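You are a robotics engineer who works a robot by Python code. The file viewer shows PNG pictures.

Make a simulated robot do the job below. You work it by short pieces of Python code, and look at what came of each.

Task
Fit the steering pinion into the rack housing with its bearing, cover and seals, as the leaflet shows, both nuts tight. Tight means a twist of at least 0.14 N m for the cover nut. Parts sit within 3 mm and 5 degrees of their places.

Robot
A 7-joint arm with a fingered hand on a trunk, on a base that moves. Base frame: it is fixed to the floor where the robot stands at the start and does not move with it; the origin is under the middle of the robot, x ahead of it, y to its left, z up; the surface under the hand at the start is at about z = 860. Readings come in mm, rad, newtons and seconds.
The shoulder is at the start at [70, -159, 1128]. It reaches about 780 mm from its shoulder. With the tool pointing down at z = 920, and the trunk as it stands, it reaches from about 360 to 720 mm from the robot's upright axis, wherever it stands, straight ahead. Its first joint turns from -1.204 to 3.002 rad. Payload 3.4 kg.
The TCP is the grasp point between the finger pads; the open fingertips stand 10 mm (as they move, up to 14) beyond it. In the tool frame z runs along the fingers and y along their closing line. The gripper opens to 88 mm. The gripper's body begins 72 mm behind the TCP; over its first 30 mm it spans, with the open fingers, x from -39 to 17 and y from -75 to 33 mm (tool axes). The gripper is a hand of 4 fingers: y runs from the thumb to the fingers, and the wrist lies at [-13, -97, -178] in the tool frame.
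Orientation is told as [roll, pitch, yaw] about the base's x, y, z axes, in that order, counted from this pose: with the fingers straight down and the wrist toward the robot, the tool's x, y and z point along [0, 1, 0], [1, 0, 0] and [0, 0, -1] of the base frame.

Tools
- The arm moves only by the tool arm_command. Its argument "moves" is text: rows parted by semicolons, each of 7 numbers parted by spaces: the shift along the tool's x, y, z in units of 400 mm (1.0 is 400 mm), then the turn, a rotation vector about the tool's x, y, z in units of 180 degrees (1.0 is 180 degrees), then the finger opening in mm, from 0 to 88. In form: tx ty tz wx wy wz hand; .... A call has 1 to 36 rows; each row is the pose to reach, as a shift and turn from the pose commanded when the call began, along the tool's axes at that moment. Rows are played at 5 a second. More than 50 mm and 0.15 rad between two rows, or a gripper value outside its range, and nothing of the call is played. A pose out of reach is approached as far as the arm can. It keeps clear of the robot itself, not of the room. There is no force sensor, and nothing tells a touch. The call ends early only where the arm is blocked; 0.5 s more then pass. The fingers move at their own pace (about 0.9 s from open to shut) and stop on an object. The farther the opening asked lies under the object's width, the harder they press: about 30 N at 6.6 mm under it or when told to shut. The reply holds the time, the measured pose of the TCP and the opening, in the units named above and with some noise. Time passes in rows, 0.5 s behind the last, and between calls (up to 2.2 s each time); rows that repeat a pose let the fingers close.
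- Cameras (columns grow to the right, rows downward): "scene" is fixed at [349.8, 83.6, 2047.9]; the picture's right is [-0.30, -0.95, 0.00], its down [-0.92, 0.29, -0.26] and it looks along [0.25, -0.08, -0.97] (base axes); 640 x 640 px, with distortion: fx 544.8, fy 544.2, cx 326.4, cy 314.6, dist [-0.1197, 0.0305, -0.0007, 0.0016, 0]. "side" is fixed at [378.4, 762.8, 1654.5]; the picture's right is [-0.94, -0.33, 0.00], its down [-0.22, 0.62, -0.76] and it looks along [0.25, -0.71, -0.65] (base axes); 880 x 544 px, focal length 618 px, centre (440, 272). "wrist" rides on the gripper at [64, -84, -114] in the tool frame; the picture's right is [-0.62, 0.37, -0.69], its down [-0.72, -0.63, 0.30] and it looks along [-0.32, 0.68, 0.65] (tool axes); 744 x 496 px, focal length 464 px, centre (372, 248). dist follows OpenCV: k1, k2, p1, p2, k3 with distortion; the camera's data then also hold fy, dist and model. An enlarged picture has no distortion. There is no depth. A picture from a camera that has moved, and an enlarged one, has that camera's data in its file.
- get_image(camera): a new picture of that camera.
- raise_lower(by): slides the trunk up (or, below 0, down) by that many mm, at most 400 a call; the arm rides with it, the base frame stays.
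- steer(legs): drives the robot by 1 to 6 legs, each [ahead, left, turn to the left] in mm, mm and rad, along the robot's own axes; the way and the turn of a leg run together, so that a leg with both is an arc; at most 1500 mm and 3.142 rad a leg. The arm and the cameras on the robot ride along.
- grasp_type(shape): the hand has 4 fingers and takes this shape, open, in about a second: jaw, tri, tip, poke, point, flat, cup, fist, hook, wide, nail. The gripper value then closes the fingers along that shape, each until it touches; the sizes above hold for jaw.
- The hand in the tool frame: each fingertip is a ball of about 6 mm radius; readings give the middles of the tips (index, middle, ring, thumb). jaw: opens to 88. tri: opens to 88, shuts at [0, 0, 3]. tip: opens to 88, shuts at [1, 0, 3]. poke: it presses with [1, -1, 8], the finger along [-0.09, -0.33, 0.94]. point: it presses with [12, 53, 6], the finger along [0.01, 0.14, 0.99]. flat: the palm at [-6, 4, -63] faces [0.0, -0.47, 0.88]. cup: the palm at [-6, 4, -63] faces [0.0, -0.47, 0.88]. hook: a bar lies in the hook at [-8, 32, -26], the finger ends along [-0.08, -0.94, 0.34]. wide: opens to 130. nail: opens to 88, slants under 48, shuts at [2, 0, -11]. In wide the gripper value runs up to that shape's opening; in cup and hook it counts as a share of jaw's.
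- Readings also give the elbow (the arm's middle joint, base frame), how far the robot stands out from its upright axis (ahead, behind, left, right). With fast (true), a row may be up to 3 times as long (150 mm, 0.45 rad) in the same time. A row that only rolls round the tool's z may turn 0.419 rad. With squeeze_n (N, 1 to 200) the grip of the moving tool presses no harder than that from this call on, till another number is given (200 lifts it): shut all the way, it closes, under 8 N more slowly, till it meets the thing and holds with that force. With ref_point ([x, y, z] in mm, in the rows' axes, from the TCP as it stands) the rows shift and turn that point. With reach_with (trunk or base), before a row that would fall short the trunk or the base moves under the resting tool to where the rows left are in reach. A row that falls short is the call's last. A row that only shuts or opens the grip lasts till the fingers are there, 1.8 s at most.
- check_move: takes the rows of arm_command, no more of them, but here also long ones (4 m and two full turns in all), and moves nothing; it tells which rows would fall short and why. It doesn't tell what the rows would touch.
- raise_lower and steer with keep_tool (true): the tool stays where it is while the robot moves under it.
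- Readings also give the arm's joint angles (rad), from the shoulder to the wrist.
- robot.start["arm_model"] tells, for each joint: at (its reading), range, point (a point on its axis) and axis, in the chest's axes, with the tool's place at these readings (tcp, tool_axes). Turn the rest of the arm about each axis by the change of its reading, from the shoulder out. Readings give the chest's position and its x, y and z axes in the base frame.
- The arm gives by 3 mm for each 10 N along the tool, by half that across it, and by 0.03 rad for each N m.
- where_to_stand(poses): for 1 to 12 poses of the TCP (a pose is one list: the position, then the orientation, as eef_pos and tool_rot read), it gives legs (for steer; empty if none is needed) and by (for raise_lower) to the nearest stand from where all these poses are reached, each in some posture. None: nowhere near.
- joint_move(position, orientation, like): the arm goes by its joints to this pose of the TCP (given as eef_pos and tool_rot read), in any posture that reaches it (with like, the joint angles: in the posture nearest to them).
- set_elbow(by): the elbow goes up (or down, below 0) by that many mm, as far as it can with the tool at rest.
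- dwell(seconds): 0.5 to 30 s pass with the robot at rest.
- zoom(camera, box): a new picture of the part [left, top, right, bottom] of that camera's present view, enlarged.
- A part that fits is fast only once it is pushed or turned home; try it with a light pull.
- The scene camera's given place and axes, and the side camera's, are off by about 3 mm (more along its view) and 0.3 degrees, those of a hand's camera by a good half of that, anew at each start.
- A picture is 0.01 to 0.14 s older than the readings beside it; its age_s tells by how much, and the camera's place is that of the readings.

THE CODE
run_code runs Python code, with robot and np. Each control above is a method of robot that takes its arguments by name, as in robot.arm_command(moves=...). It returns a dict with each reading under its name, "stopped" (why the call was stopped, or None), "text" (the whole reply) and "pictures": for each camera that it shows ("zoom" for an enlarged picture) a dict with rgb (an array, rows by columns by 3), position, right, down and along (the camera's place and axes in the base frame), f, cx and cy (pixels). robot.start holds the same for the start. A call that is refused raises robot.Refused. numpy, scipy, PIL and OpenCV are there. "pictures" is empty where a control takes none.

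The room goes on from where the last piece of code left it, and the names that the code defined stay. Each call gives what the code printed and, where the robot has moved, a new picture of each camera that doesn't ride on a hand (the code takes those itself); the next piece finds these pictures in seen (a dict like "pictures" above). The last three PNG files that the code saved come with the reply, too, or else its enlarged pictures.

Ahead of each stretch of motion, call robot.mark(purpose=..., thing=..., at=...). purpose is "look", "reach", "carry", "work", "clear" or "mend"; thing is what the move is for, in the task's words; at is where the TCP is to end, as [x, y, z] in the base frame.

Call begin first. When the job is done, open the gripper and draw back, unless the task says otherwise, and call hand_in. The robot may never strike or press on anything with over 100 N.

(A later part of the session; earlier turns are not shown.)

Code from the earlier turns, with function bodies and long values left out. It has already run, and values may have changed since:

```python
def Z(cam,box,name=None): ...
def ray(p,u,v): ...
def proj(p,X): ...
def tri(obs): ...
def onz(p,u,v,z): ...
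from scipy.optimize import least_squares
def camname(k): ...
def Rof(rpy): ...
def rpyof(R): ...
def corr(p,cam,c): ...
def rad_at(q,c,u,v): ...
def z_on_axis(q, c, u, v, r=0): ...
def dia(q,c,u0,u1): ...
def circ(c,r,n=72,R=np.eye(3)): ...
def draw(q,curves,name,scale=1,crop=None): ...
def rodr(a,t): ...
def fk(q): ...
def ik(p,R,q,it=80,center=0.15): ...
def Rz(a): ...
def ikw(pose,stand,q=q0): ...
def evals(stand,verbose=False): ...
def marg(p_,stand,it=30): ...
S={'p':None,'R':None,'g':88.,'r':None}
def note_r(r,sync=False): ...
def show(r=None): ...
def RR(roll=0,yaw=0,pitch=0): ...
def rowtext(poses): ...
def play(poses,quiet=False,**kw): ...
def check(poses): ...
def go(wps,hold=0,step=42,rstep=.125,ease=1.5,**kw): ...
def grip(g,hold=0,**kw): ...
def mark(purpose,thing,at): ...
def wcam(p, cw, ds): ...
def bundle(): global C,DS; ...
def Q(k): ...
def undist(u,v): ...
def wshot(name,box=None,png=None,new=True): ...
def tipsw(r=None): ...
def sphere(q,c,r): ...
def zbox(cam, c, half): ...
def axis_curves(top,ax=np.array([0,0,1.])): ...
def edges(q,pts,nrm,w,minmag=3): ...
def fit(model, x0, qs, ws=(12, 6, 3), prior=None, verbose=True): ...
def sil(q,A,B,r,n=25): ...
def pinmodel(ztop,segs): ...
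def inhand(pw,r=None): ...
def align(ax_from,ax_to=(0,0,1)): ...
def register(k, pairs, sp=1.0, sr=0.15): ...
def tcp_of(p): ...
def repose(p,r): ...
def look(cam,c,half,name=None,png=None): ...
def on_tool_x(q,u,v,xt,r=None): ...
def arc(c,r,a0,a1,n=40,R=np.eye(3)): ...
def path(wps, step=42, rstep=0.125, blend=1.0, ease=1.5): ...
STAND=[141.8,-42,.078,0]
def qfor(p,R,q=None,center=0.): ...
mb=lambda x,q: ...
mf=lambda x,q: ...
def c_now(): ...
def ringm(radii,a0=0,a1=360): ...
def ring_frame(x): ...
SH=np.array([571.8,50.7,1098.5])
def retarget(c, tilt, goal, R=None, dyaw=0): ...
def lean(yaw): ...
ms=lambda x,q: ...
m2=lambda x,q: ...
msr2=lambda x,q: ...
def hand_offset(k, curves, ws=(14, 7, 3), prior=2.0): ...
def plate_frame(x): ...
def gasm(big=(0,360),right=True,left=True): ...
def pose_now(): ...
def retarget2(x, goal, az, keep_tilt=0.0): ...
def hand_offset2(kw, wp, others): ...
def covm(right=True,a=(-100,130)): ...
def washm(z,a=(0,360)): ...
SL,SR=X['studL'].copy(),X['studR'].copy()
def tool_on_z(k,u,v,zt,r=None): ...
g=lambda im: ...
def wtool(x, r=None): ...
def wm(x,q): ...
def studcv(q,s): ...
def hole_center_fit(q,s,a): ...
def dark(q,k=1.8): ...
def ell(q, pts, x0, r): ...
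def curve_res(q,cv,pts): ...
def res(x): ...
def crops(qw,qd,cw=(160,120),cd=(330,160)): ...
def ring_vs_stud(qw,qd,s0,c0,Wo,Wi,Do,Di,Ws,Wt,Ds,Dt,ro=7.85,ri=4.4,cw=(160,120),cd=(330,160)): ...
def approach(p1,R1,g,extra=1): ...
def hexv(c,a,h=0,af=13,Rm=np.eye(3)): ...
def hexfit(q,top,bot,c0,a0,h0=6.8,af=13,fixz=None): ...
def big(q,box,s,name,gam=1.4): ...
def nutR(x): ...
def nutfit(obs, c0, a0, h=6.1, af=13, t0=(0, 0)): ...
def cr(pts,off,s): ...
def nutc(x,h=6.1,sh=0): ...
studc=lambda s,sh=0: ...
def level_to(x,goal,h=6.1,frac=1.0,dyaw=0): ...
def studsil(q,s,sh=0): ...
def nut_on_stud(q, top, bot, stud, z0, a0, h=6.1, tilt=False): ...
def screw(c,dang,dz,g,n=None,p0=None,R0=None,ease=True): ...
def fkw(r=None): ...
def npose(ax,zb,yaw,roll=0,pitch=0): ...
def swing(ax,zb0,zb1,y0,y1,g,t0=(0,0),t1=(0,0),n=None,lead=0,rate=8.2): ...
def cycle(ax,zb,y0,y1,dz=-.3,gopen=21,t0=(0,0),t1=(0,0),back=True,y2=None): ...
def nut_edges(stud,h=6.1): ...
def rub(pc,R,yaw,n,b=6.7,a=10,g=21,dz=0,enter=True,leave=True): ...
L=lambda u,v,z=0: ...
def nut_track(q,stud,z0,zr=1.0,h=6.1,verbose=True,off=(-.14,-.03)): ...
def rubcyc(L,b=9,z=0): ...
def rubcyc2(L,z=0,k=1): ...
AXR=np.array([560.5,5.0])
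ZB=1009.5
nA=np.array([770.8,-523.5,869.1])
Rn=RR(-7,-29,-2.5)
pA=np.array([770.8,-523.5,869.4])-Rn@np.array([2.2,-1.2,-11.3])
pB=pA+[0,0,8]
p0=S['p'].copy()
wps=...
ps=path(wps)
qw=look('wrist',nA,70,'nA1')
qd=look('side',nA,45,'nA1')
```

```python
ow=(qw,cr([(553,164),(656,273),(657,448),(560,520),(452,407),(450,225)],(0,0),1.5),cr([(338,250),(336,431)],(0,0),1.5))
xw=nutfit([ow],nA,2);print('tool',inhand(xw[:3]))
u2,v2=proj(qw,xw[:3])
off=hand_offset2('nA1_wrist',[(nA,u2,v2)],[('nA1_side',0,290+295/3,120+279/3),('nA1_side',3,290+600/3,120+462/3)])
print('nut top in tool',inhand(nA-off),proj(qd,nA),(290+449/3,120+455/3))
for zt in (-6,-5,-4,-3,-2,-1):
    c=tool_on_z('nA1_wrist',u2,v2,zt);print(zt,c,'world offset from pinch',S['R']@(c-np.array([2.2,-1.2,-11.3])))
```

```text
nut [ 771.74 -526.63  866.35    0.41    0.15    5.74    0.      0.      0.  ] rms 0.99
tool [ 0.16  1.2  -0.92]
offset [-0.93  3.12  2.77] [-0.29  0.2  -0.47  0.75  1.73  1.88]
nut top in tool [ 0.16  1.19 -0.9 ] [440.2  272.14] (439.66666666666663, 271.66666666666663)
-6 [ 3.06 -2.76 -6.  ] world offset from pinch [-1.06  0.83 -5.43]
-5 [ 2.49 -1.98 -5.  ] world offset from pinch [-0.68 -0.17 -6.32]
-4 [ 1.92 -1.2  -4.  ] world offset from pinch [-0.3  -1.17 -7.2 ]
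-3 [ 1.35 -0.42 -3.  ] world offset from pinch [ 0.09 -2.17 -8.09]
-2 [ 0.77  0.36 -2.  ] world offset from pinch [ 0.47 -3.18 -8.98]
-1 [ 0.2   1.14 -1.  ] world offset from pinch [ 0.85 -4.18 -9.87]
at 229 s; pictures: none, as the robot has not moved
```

```python
cN=S['p']+S['R']@np.array([2.2,-1.2,-11.3]);R1=RR(-7,-26,-2);d=np.array([.6,-3.6,0])
Lp=lambda c:c-R1@np.array([2.2,-1.2,-11.3])
play([(Lp(cN+d*.8-[0,0,3]),R1,26),(Lp(cN+d-[0,0,7]),R1,26),(Lp(cN+d-[0,0,9.2]),R1,26)])
qw=look('wrist',nA,70,'nA2');qd=look('side',nA,45,'nA2')
big(qw,(0,0,744,496),1.5,'a.png',2);big(qd,(290,120,590,370),3,'b.png',1.8)
```

```text
t 229.8 pos [ 773.  -530.3  855.9] rpy deg [ -6.99  -1.89 -25.95] w 26.2 stopped None | err [ 1.74  0.69 -1.4 ] [0.06 0.09 0.05]
   tips [[1.6, 18.7, -10.6], [-7.1, -4.0, -39.8], [-20.9, -6.4, -47.0], [1.5, -20.2, -11.0]] q [1.791, 0.894, 0.557, 0.808, 1.848, 0.501, -2.646]
at 230 s; pictures: scene, side, a.png, b.png
```

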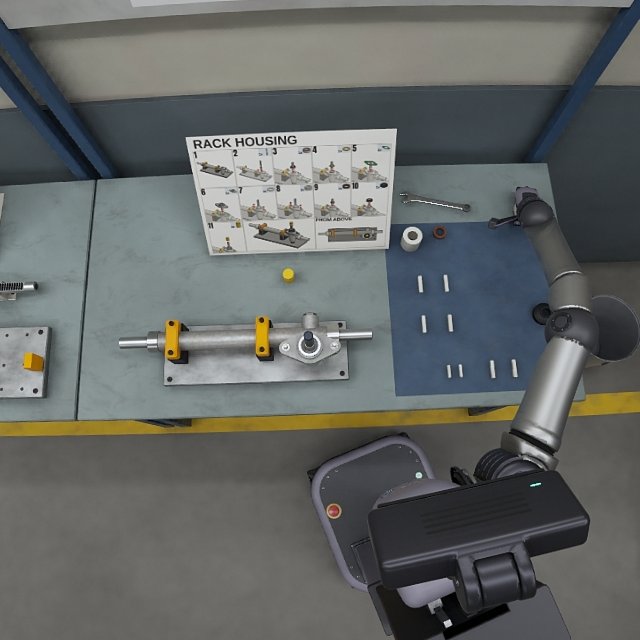

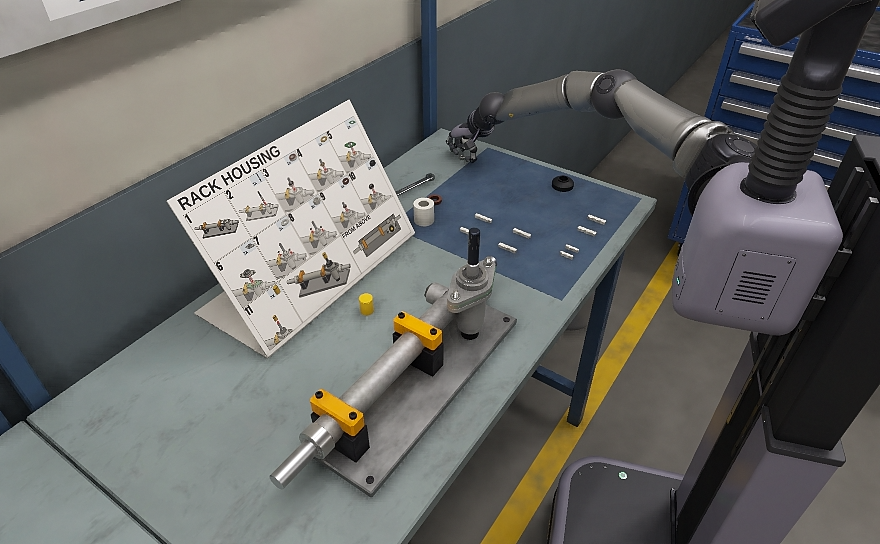

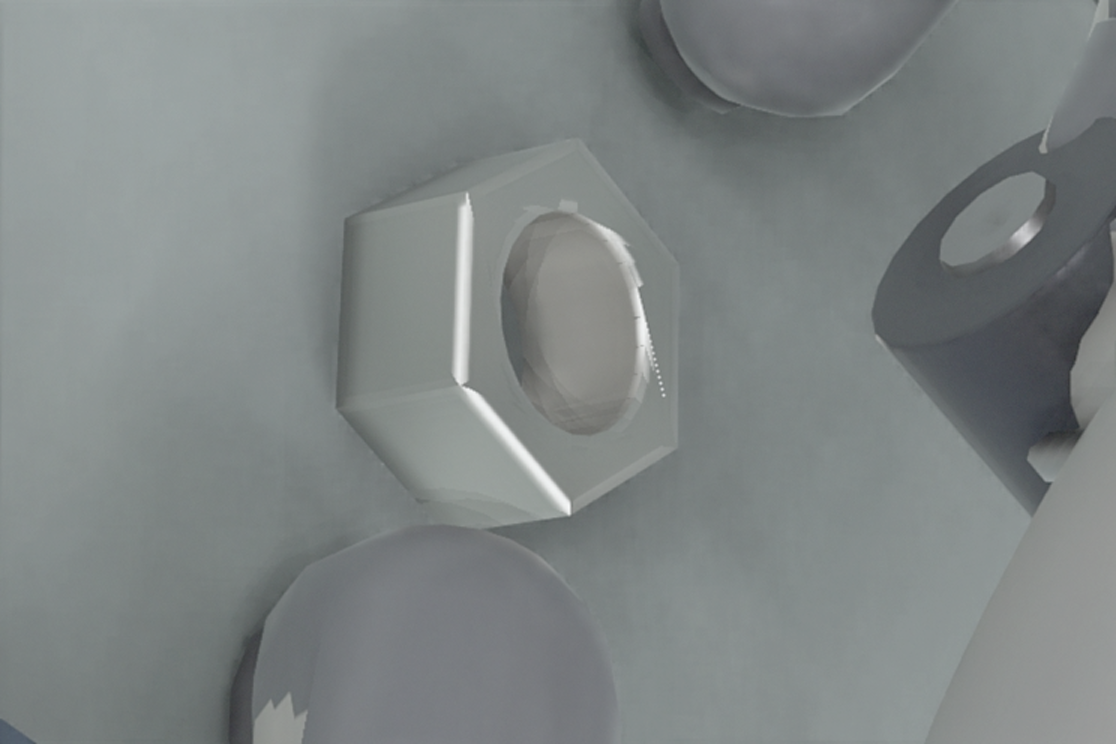

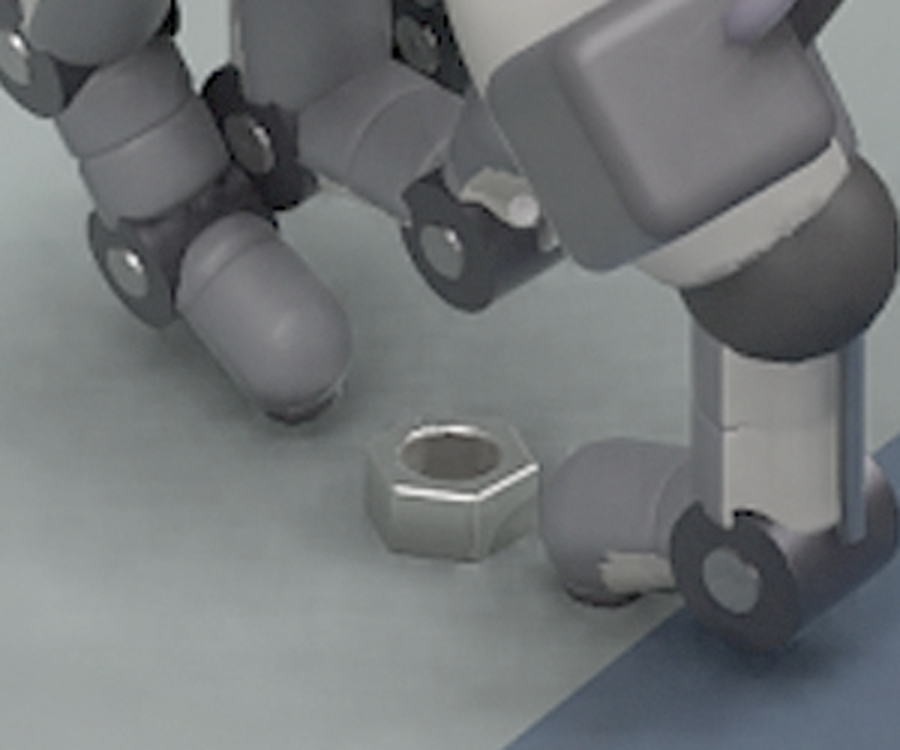

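```python
ow=(qw,cr([(580,138),(680,264),(678,447),(571,515),(461,383),(467,193)],(0,0),1.5),cr([(345,219),(337,408)],(0,0),1.5))
xw=nutfit([ow],nA,5);print('tool',inhand(xw[:3]))
u2,v2=proj(qw,xw[:3])
for zt in (-12,-11,-10): print(zt,tool_on_z('nA2_wrist',u2,v2,zt))
c=tool_on_z('nA2_wrist',u2,v2,-11)
if abs(c[0]-2.3)<1.3:
    grip(0,squeeze_n=5)
    qw=look('wrist',nA,70,'nA3');qd=look('side',nA,45,'nA3')
    big(qw,(0,0,744,496),1.5,'a.png',2);big(qd,(290,120,590,370),3,'b.png',1.8)
```

```text
nut [ 772.74 -526.14  865.08    0.41    0.12    5.34    0.      0.      0.  ] rms 1.1
tool [ 2.48 -1.75 -9.61]
-12 [  3.9   -3.71 -12.  ]
-11 [  3.31  -2.89 -11.  ]
-10 [  2.71  -2.07 -10.  ]
t 231.2 pos [ 773.  -530.4  855.8] rpy deg [ -6.99  -1.89 -25.95] w 8.8 stopped None | err [ 1.74  0.59 -1.5 ] [0.06 0.09 0.05]
   tips [[3.3, 8.0, -10.7], [-7.3, -2.7, -43.6], [-20.6, -5.9, -49.8], [1.8, -12.8, -11.1]] q [1.791, 0.894, 0.555, 0.808, 1.848, 0.501, -2.644]
at 231 s; pictures: scene, side, a.png, b.png
```

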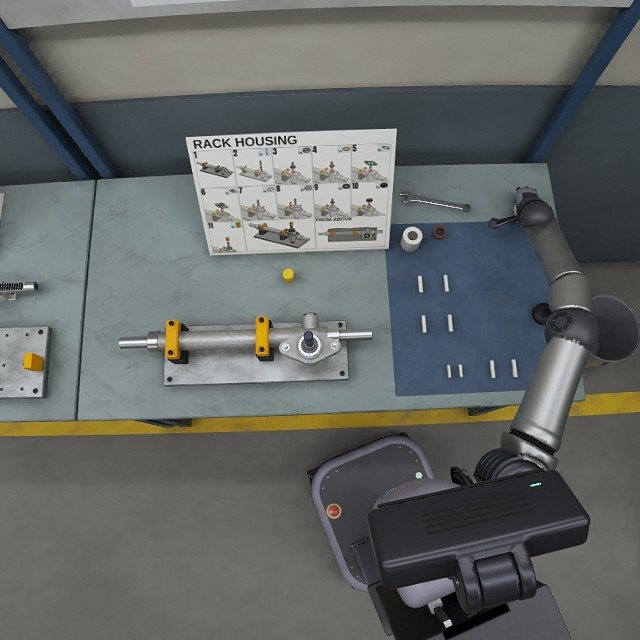

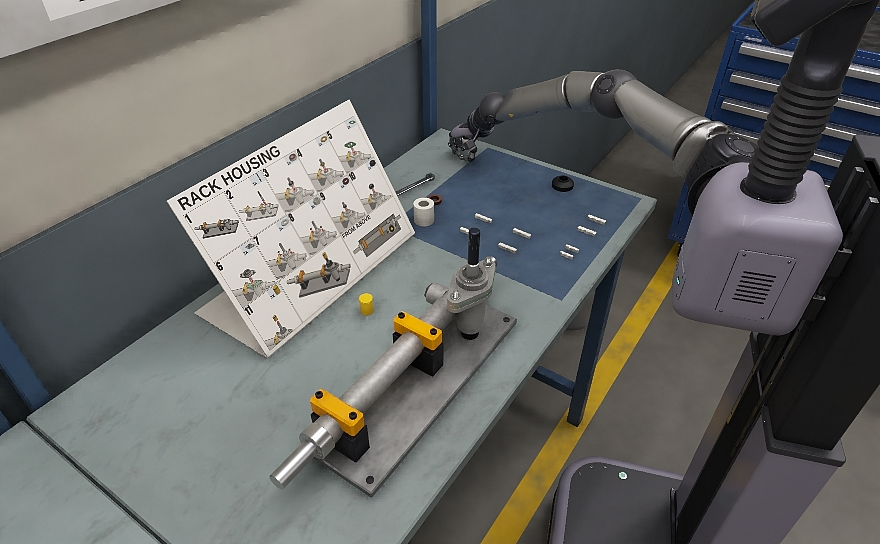

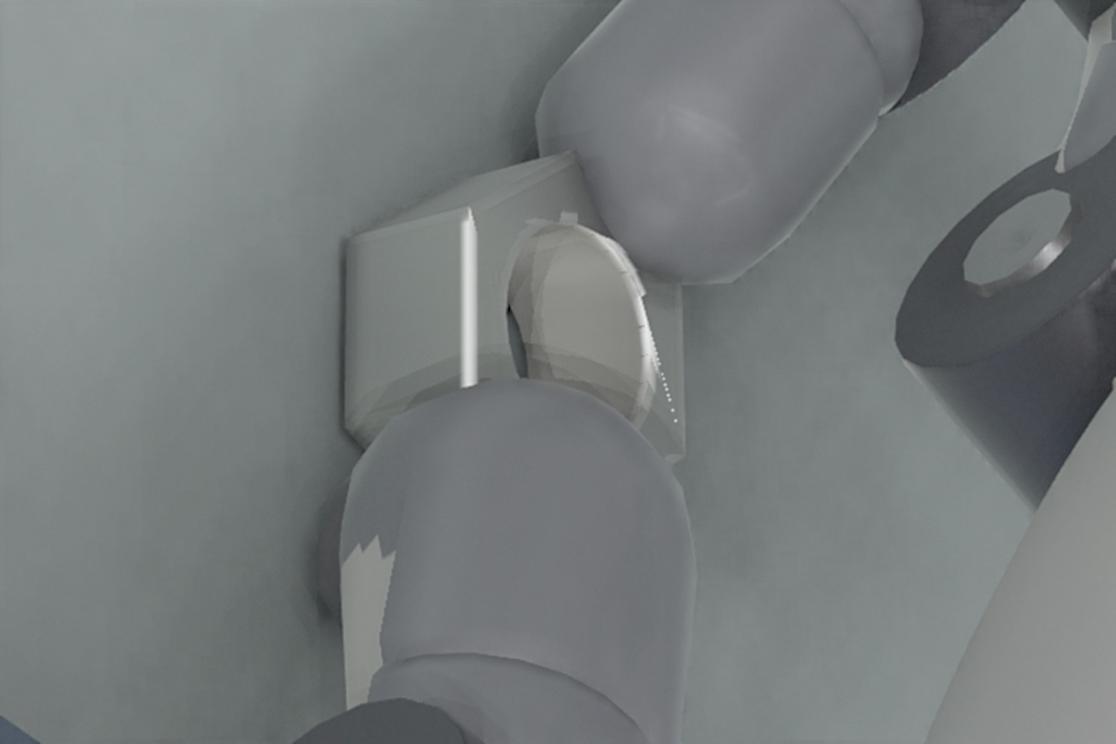

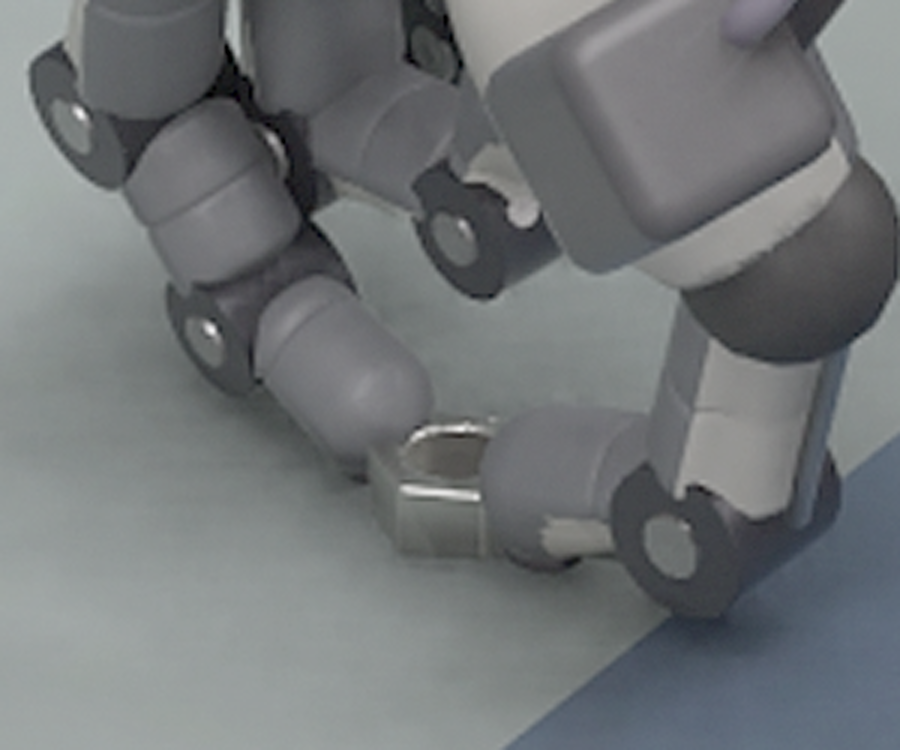

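```python
NT=np.array([2.3,-2.2,-9.5])
R1=RR(-8.5,0,-1)
pH=np.r_[SL[:2]+[.4,.8],1012.7+6.1+6]-R1@NT
p0=S['p'].copy()
mark('carry','cover nut',pH-[0,0,13])
ps=[(p0+[0,0,z],S['R'],0) for z in (6,14)]
Ssave=dict(S);S['p']=ps[-1][0]
ps+=path([(p0+[-5,8,55],None,0,24),(np.array([670,-250,1075.]),RR(-8,-14,-1),0),(np.array([600,0,1132.]),RR(-8.5,-3,-1),0),(np.array([590,104,1132.]),R1,0,32),(pH+[3,12,60],R1,0,30),(pH+[1,4,16],R1,0,24),(pH,R1,0,14)],step=38,rstep=.11,ease=2)
S.update(Ssave);print(len(ps));check(ps)
for p,R,_ in ps[-16:]: print(p, R.T@(SH-p))
```

```text
30
every row is in reach
fingertips at the last pose, as now bent (base frame): [[595.0, 98.0, 1025.0], [583.0, 93.0, 1058.0], [580.0, 80.0, 1066.0], [574.0, 97.0, 1026.0]]
[ 656.43 -201.53 1086.05] [ 225.07 -134.45  -46.98]
[ 646.54 -166.21 1094.1 ] [ 197.09 -112.27  -34.73]
[ 636.65 -130.89 1102.16] [168.14 -91.8  -22.29]
[ 626.76  -95.57 1110.21] [138.28 -73.07  -9.66]
[ 616.87  -60.25 1118.26] [107.58 -56.11   3.13]
[ 607.15  -25.02 1126.12] [ 76.15 -41.16  15.89]
[ 600.      8.77 1130.96] [ 44.77 -30.79  25.59]
[ 596.08   40.74 1132.  ] [ 13.97 -25.17  31.35]
[ 593.06   72.22 1132.  ] [-16.72 -21.49  36.  ]
[ 590.91   95.99 1124.57] [-41.07 -19.38  32.16]
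[ 590.48  104.71 1102.66] [-52.85 -18.75  11.77]
[ 590.51  103.97 1074.94] [-56.21 -18.29 -15.75]
[ 589.78  100.79 1050.42] [-56.69 -17.14 -40.45]
[ 588.8    96.87 1030.64] [-55.73 -15.81 -60.57]
[ 588.14   94.25 1019.13] [-54.84 -14.96 -72.33]
[ 587.93   93.41 1015.78] [-54.51 -14.69 -75.76]
at 231 s; pictures: scene, side
```

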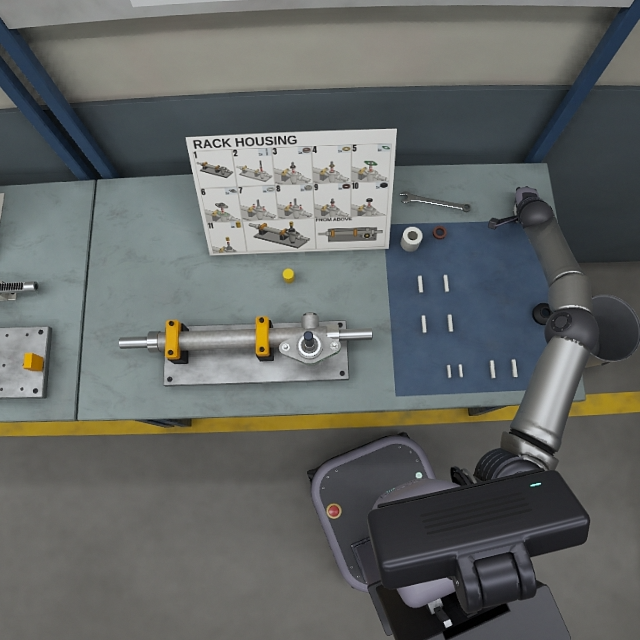

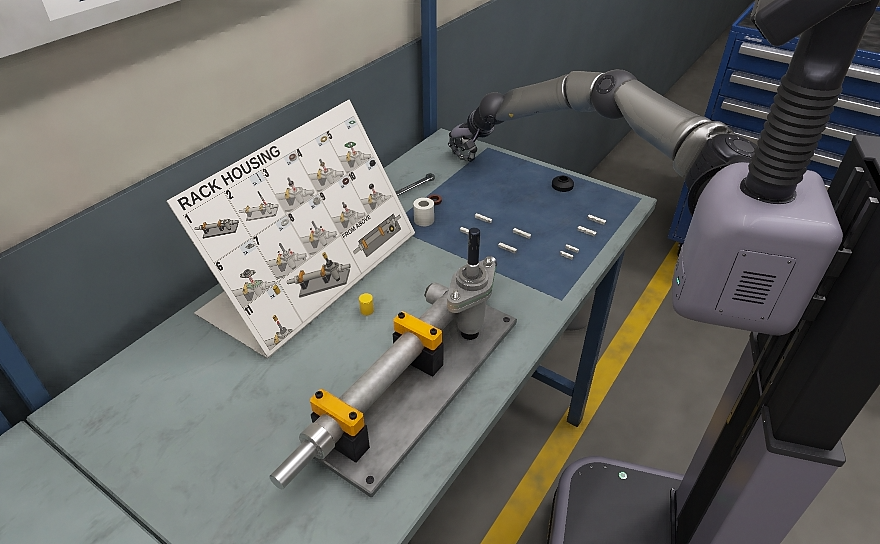

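```python
play(ps)
print(fkw()[0]-S['p'])
qw=look('wrist',SL+[0,0,6],70,'m1');qd=look('side',SL+[0,0,6],22,'m1')
big(qw,(0,0,744,496),1.5,'a.png');big(qd,(290,120,590,420),3,'b.png')
```

```text
t 238.5 pos [ 587.9   93.3 1015. ] rpy deg [-8.48 -1.09  0.17] w 7.7 stopped None | err [-0.03 -0.11 -0.78] [ 0.02 -0.09  0.17]
   tips [[3.0, 7.5, -11.2], [-6.9, -2.1, -47.5], [-20.9, -4.5, -52.6], [2.4, -13.3, -11.7]] q [2.539, -0.119, 0.897, 1.785, 1.815, 0.997, -1.477]
[-0.59 -1.85 -0.02]
at 238 s; pictures: scene, side, a.png, b.png
```

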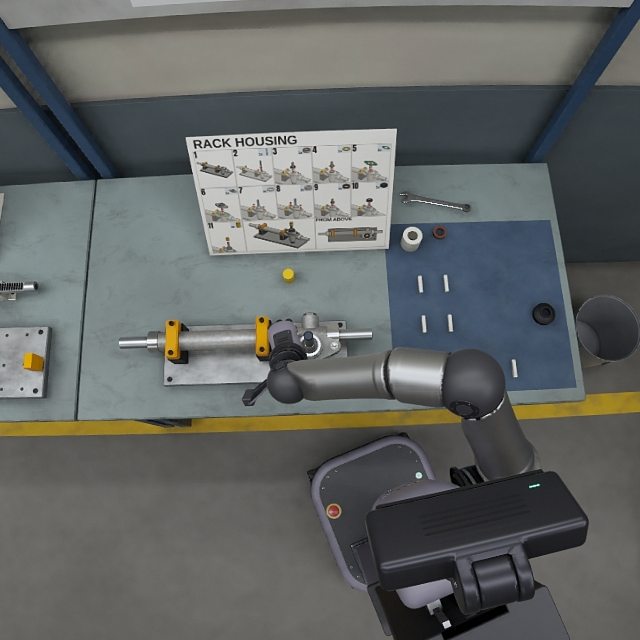

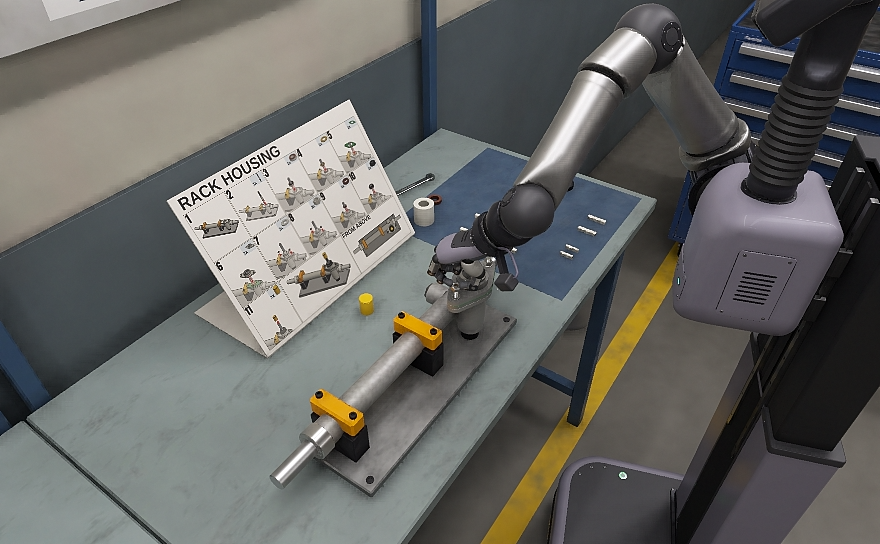

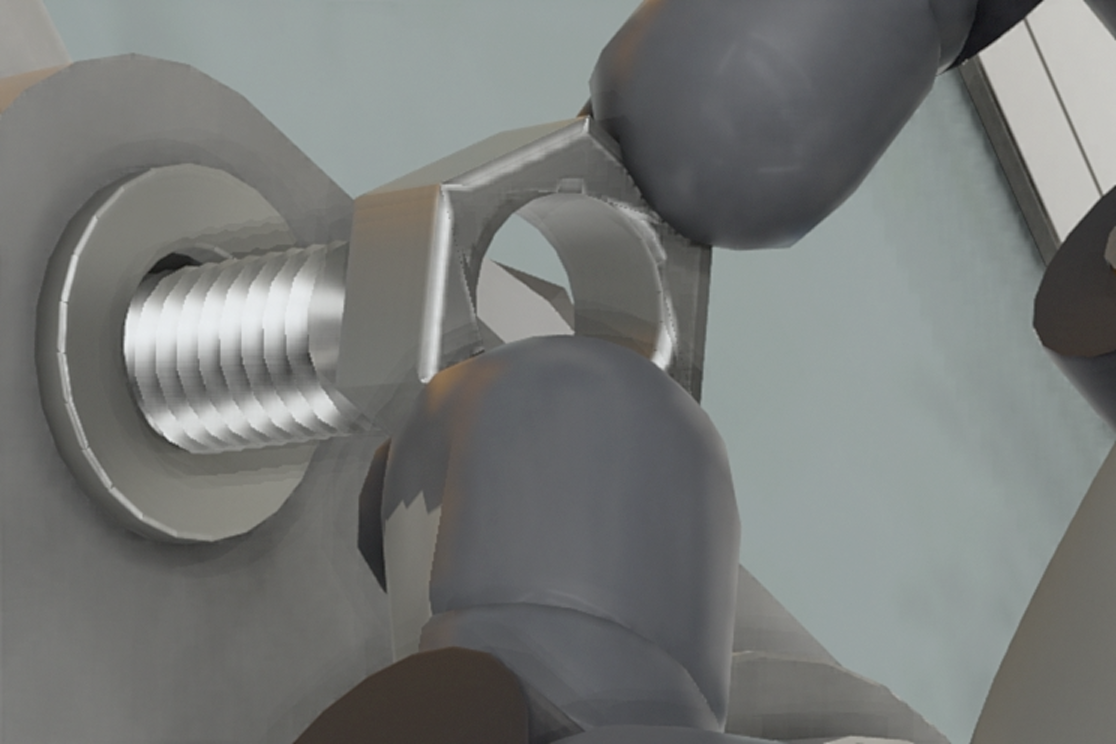

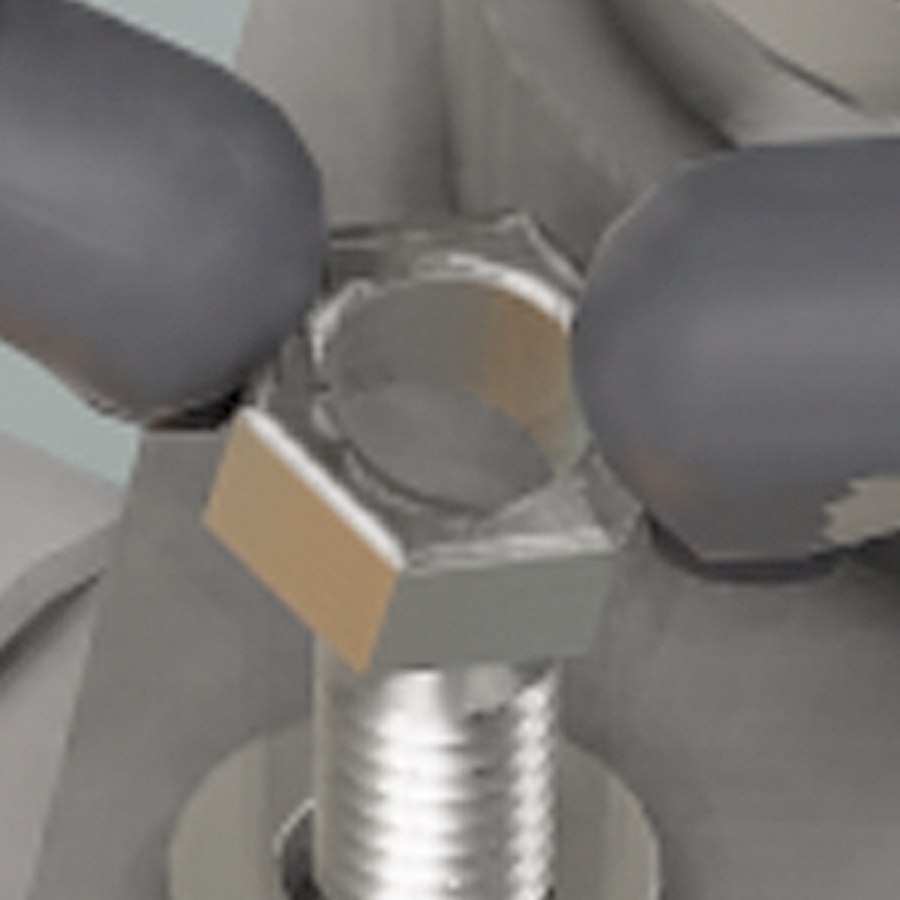

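```python
ow=(qw,cr([(587,115),(712,246),(443,185),(426,380)],(0,0),1.5),cr([(355,198),(337,388),(497,134)],(0,0),1.5))
od=(qd,cr([(524,212),(618,548),(400,566),(243,410)],(290,120),3),cr([(361,675),(204,519),(584,655)],(290,120),3))
c0=np.array(S['r']['eef_pos'])+S['R']@NT
xn=nutfit([ow,od],c0,30,t0=(-8,8));xw=nutfit([ow],c0,30,t0=(-8,8));xd=nutfit([od],c0,30,t0=(-8,8))
for x_ in (xn,xw,xd): print('axis in tool',S['R'].T@nutR(x_)[:,2],'top in tool',inhand(x_[:3]+x_[6:9]))
draw(dark(qw,1.4),nutc(xn,sh=xn[6:9])+studsil(qw,SL,xn[6:9]),'a.png',scale=2,crop=(20,50,520,400));draw(dark(qd,1.4),nutc(xn)+studsil(qd,SL),'b.png',scale=3,crop=(330,170,560,470))
```

```text
nut [ 584.64   95.73 1021.35  -11.64    8.3    32.89    0.19    2.02    0.32] rms 1.44
nut [ 584.47   98.08 1022.13  -10.64    8.27   32.68    0.      0.      0.  ] rms 1.34
nut [ 586.96   88.11 1014.05  -14.09    8.45   33.7     0.      0.      0.  ] rms 0.58
axis in tool [-0.   -0.18 -0.98] top in tool [ 3.41 -2.93 -7.31]
axis in tool [-0.   -0.17 -0.99] top in tool [ 3.68 -3.28 -7.82]
axis in tool [ 0.   -0.23 -0.97] top in tool [-4.99 -0.97  1.69]
at 238 s; pictures: a.png, b.png
```

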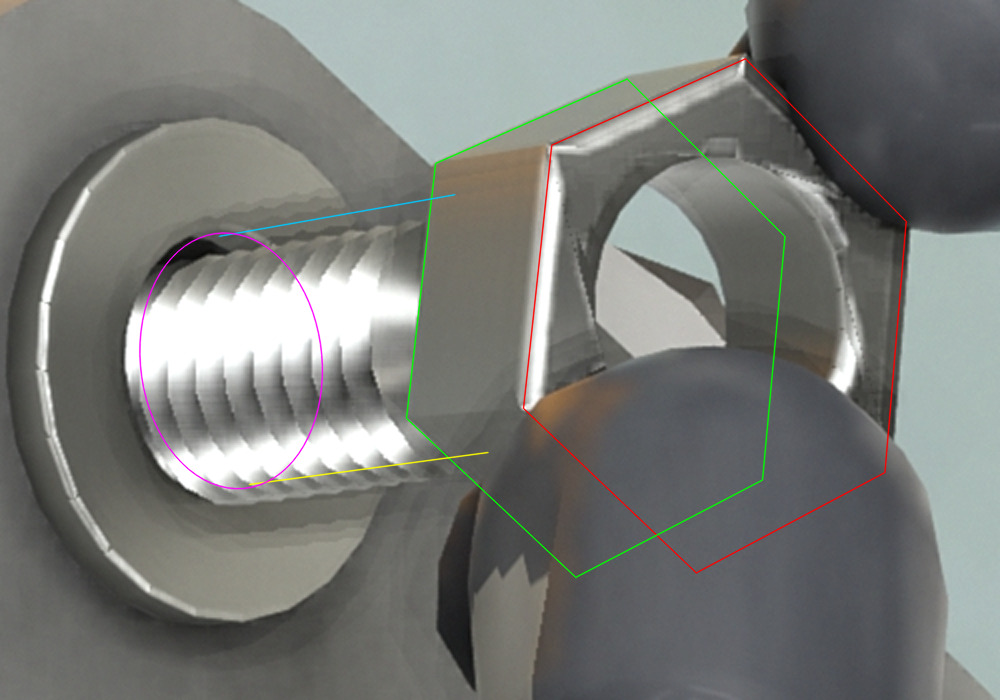

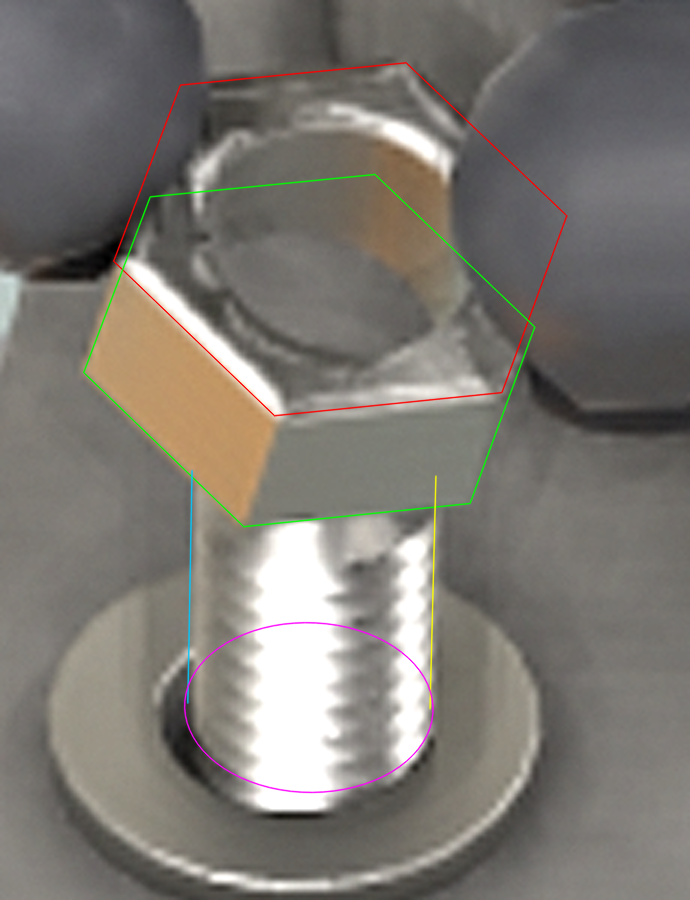

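```python
qs=look('scene',SH+[8,15,0],26,'m1')
Rh=Rof(S['r']['tool_rot']);ph=np.array(S['r']['eef_pos'])
T=lambda pts:ph+np.array(pts,float)@Rh.T
draw(dark(qs,1.5),[circ(SH,8.5),T([[-39,-75,-100],[-39,33,-100]]),T([[-39,-75,-72],[-39,33,-72]]),T([[-39,0,-100]]),T([[-39,-33,-100]])],'a.png',scale=1.5)
```

```text
at 238 s; pictures: a.png
```

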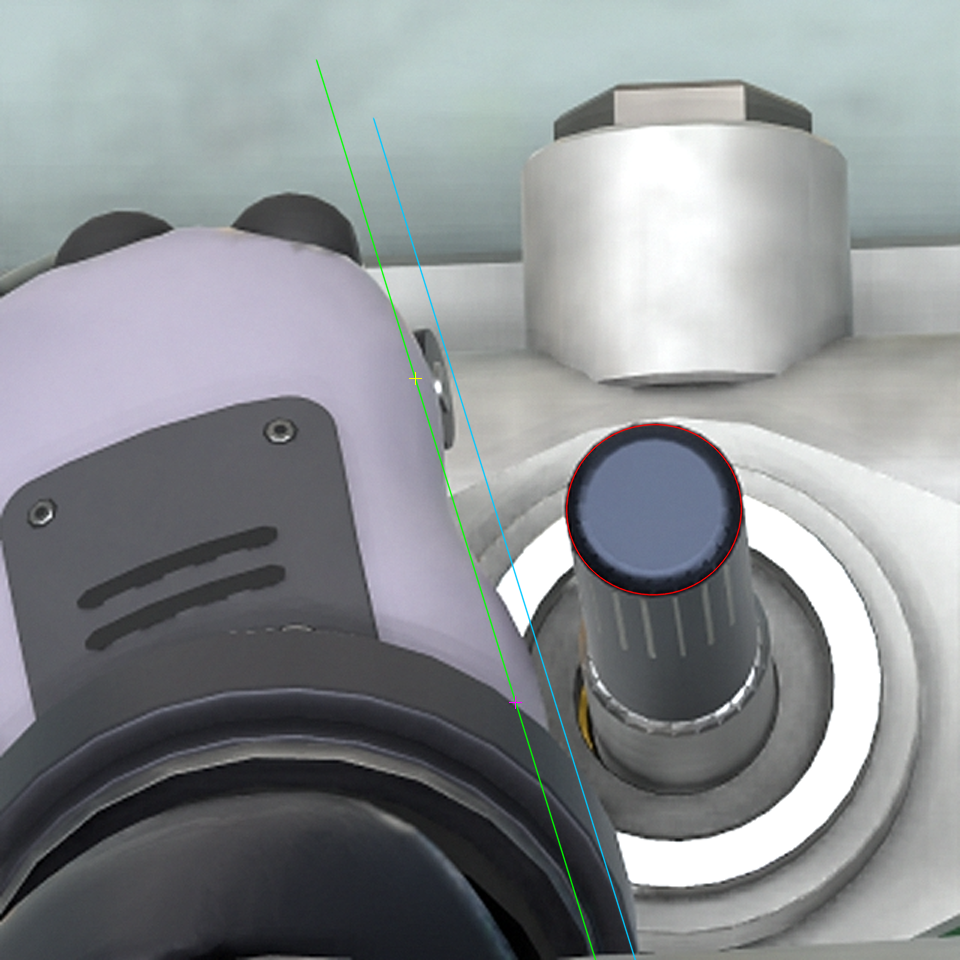

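```python
def nutfit2(ow,od,stud,sil_w,c0,a0,t0=(0,0),h=6.1,rs=3.9):
    def axd(q,u,sh):
        o,d=ray(q,*u);n=np.cross(d,[0,0,1.]);n/=np.linalg.norm(n);return abs((stud+sh-o)@n)
    def res(x):
        r=[]
        for k,(q,top,bot) in enumerate((ow,od)):
            sh=x[6:9] if k==0 else 0
            pt=proj(q,hexv(x[:3]+sh,x[5],0,13,nutR(x)));pb=proj(q,hexv(x[:3]+sh,x[5],h,13,nutR(x)))
            for u in top: r+=list(pt[np.argmin(np.linalg.norm(pt-u,axis=1))]-u)
            for u in bot: r+=list(pb[np.argmin(np.linalg.norm(pb-u,axis=1))]-u)
        r+=[(axd(ow[0],u,x[6:9])-rs)*15 for u in sil_w]
        return np.r_[r,x[6:9]/2]
    so=least_squares(res,[*c0,*t0,a0,0,0,0]);x=so.x
    print('nut',x,'rms',round(float(np.sqrt(np.mean(so.fun**2))),2),'bottom - stud',x[:3]-nutR(x)[:,2]*h-stud);return x
xn=nutfit2(ow,od,SL,cr([(270,240),(380,226),(250,503),(400,481)],(20,50),2),xn[:3],33,(-11,8))
cb=xn[:3]-nutR(xn)[:,2]*6.1
cbt=inhand(cb+xn[6:9]);print('bottom in tool',cbt)
R1=RR(-4.5,-11,10.5)
cb_cmd=S['p']+S['R']@cbt
p1=cb_cmd+(SL+[0,0,2.5]-cb)-R1@cbt
print(p1,R1.T@(SH-p1))
ps=path([(p1,R1,0)],rstep=.08,ease=1.5)
for p,R,_ in ps: print(p+R@cbt-cb_cmd+cb-SL, R.T@(SH-p))
```

```text
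nut [ 584.36   96.62 1022.2   -11.54    8.27   32.84    0.21    1.34   -0.24] rms 1.42 bottom - stud [ 0.4  -0.55  3.54]
bottom in tool [ 3.59 -2.08 -1.63]
[ 586.49   93.77 1014.09] [-51.36 -21.48 -78.08]
[ 0.36 -0.48  3.45] [-54.18 -15.28 -76.04]
[ 0.24 -0.32  3.19] [-53.32 -16.97 -76.76]
[ 0.13 -0.17  2.89] [-52.43 -18.89 -77.41]
[ 0.03 -0.04  2.61] [-51.64 -20.77 -77.92]
[0.  0.  2.5] [-51.36 -21.48 -78.08]
at 238 s; pictures: none, as the robot has not moved
```

```python
play(ps)
print(fkw()[0]-S['p'])
qw=look('wrist',SL+[0,0,4],70,'m2');qd=look('side',SL+[0,0,4],22,'m2');qs=look('scene',SH+[8,15,0],26,'m2','c.png')
big(qw,(0,0,744,496),1.5,'a.png');big(qd,(290,120,590,420),3,'b.png')
```

```text
t 240.0 pos [ 585.6   94.3 1014.2] rpy deg [ -4.47  10.43 -11.06] w 7.7 stopped None | err [-0.89  0.53  0.11] [ 0.02 -0.08 -0.06]
   tips [[3.0, 7.5, -11.2], [-6.9, -2.1, -47.5], [-20.9, -4.5, -52.6], [2.4, -13.3, -11.7]] q [2.431, -0.065, 0.927, 1.641, 2.016, 1.112, -1.525]
[-1.02 -1.17  0.29]
at 240 s; pictures: scene, side, c.png, a.png, b.png
```

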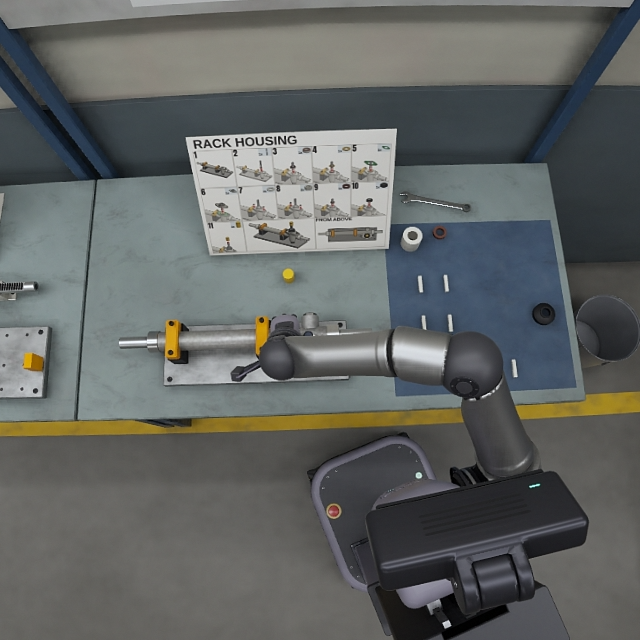

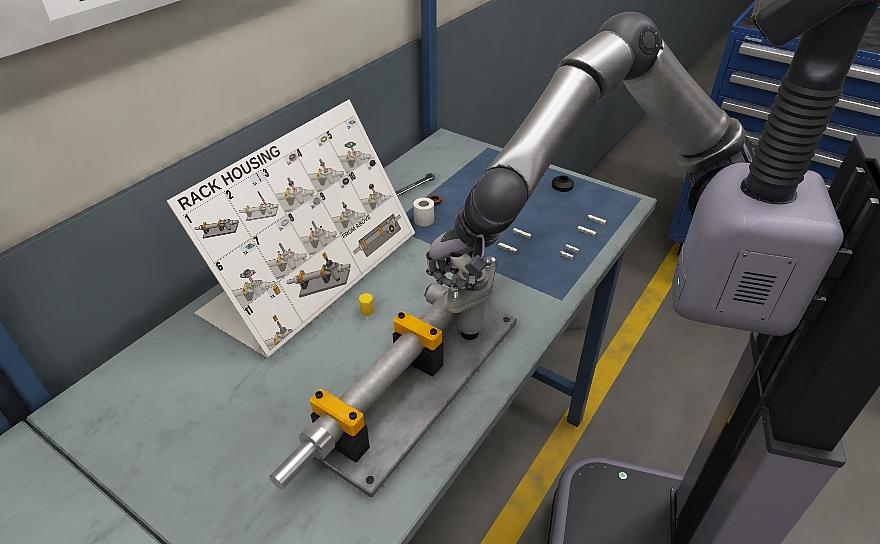

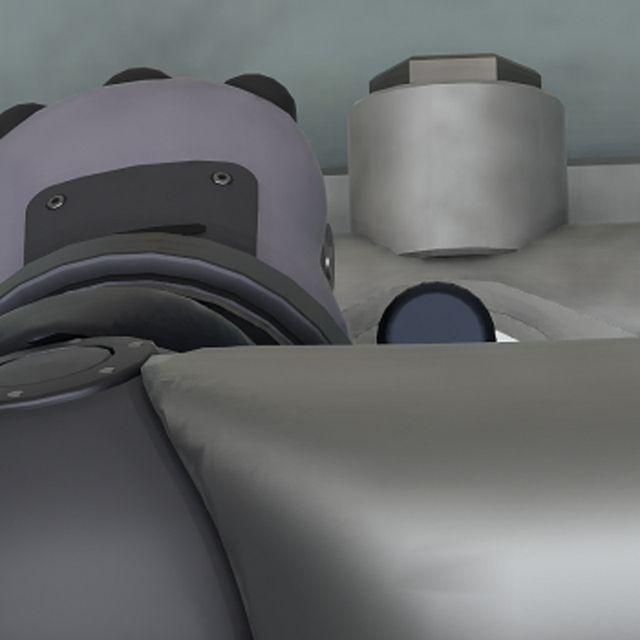

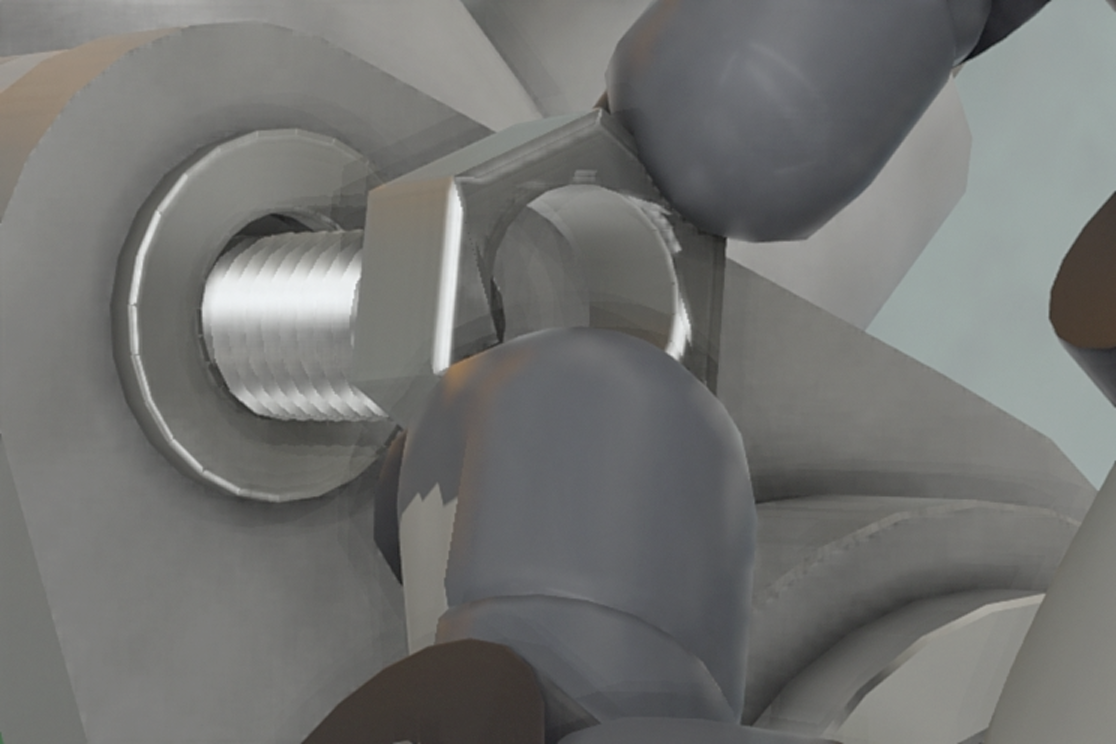

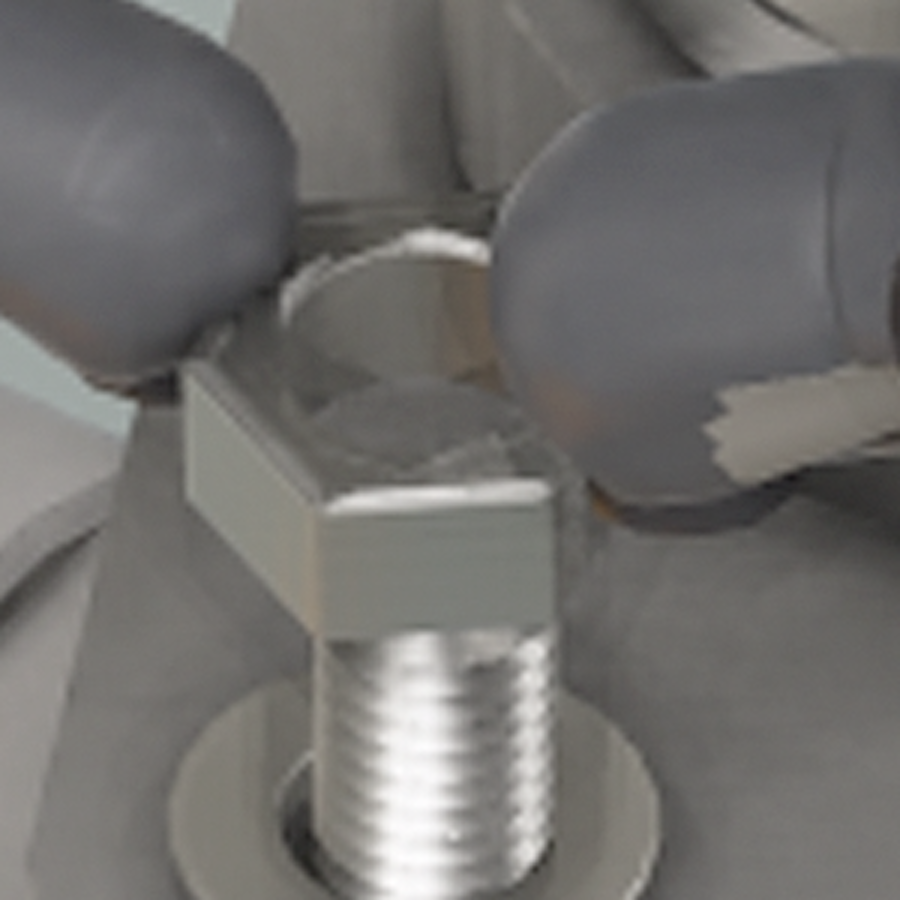

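```python
ow=(qw,cr([(601,107),(727,238),(456,176),(440,373)],(0,0),1.5),cr([(369,190),(351,380),(510,127)],(0,0),1.5))
od=(qd,cr([(556,490),(324,505),(186,365)],(290,120),3),cr([(321,639),(186,499),(554,626)],(290,120),3))
xn=nutfit2(ow,od,SL,cr([(280,233),(340,229),(290,420),(360,421)],(0,0),1.5),SL+[0,0,9],21,(0,4))
draw(dark(qw,1.4),nutc(xn,sh=xn[6:9])+studsil(qw,SL,xn[6:9]),'a.png',scale=2,crop=(50,50,550,400));draw(dark(qd,1.4),nutc(xn)+studsil(qd,SL),'b.png',scale=3,crop=(330,170,560,470))
```

```text
nut [ 585.41   97.37 1022.06    1.28    3.91   21.82   -1.02    1.73    0.37] rms 1.32 bottom - stud [0.1  0.66 3.23]
at 240 s; pictures: a.png, b.png
```

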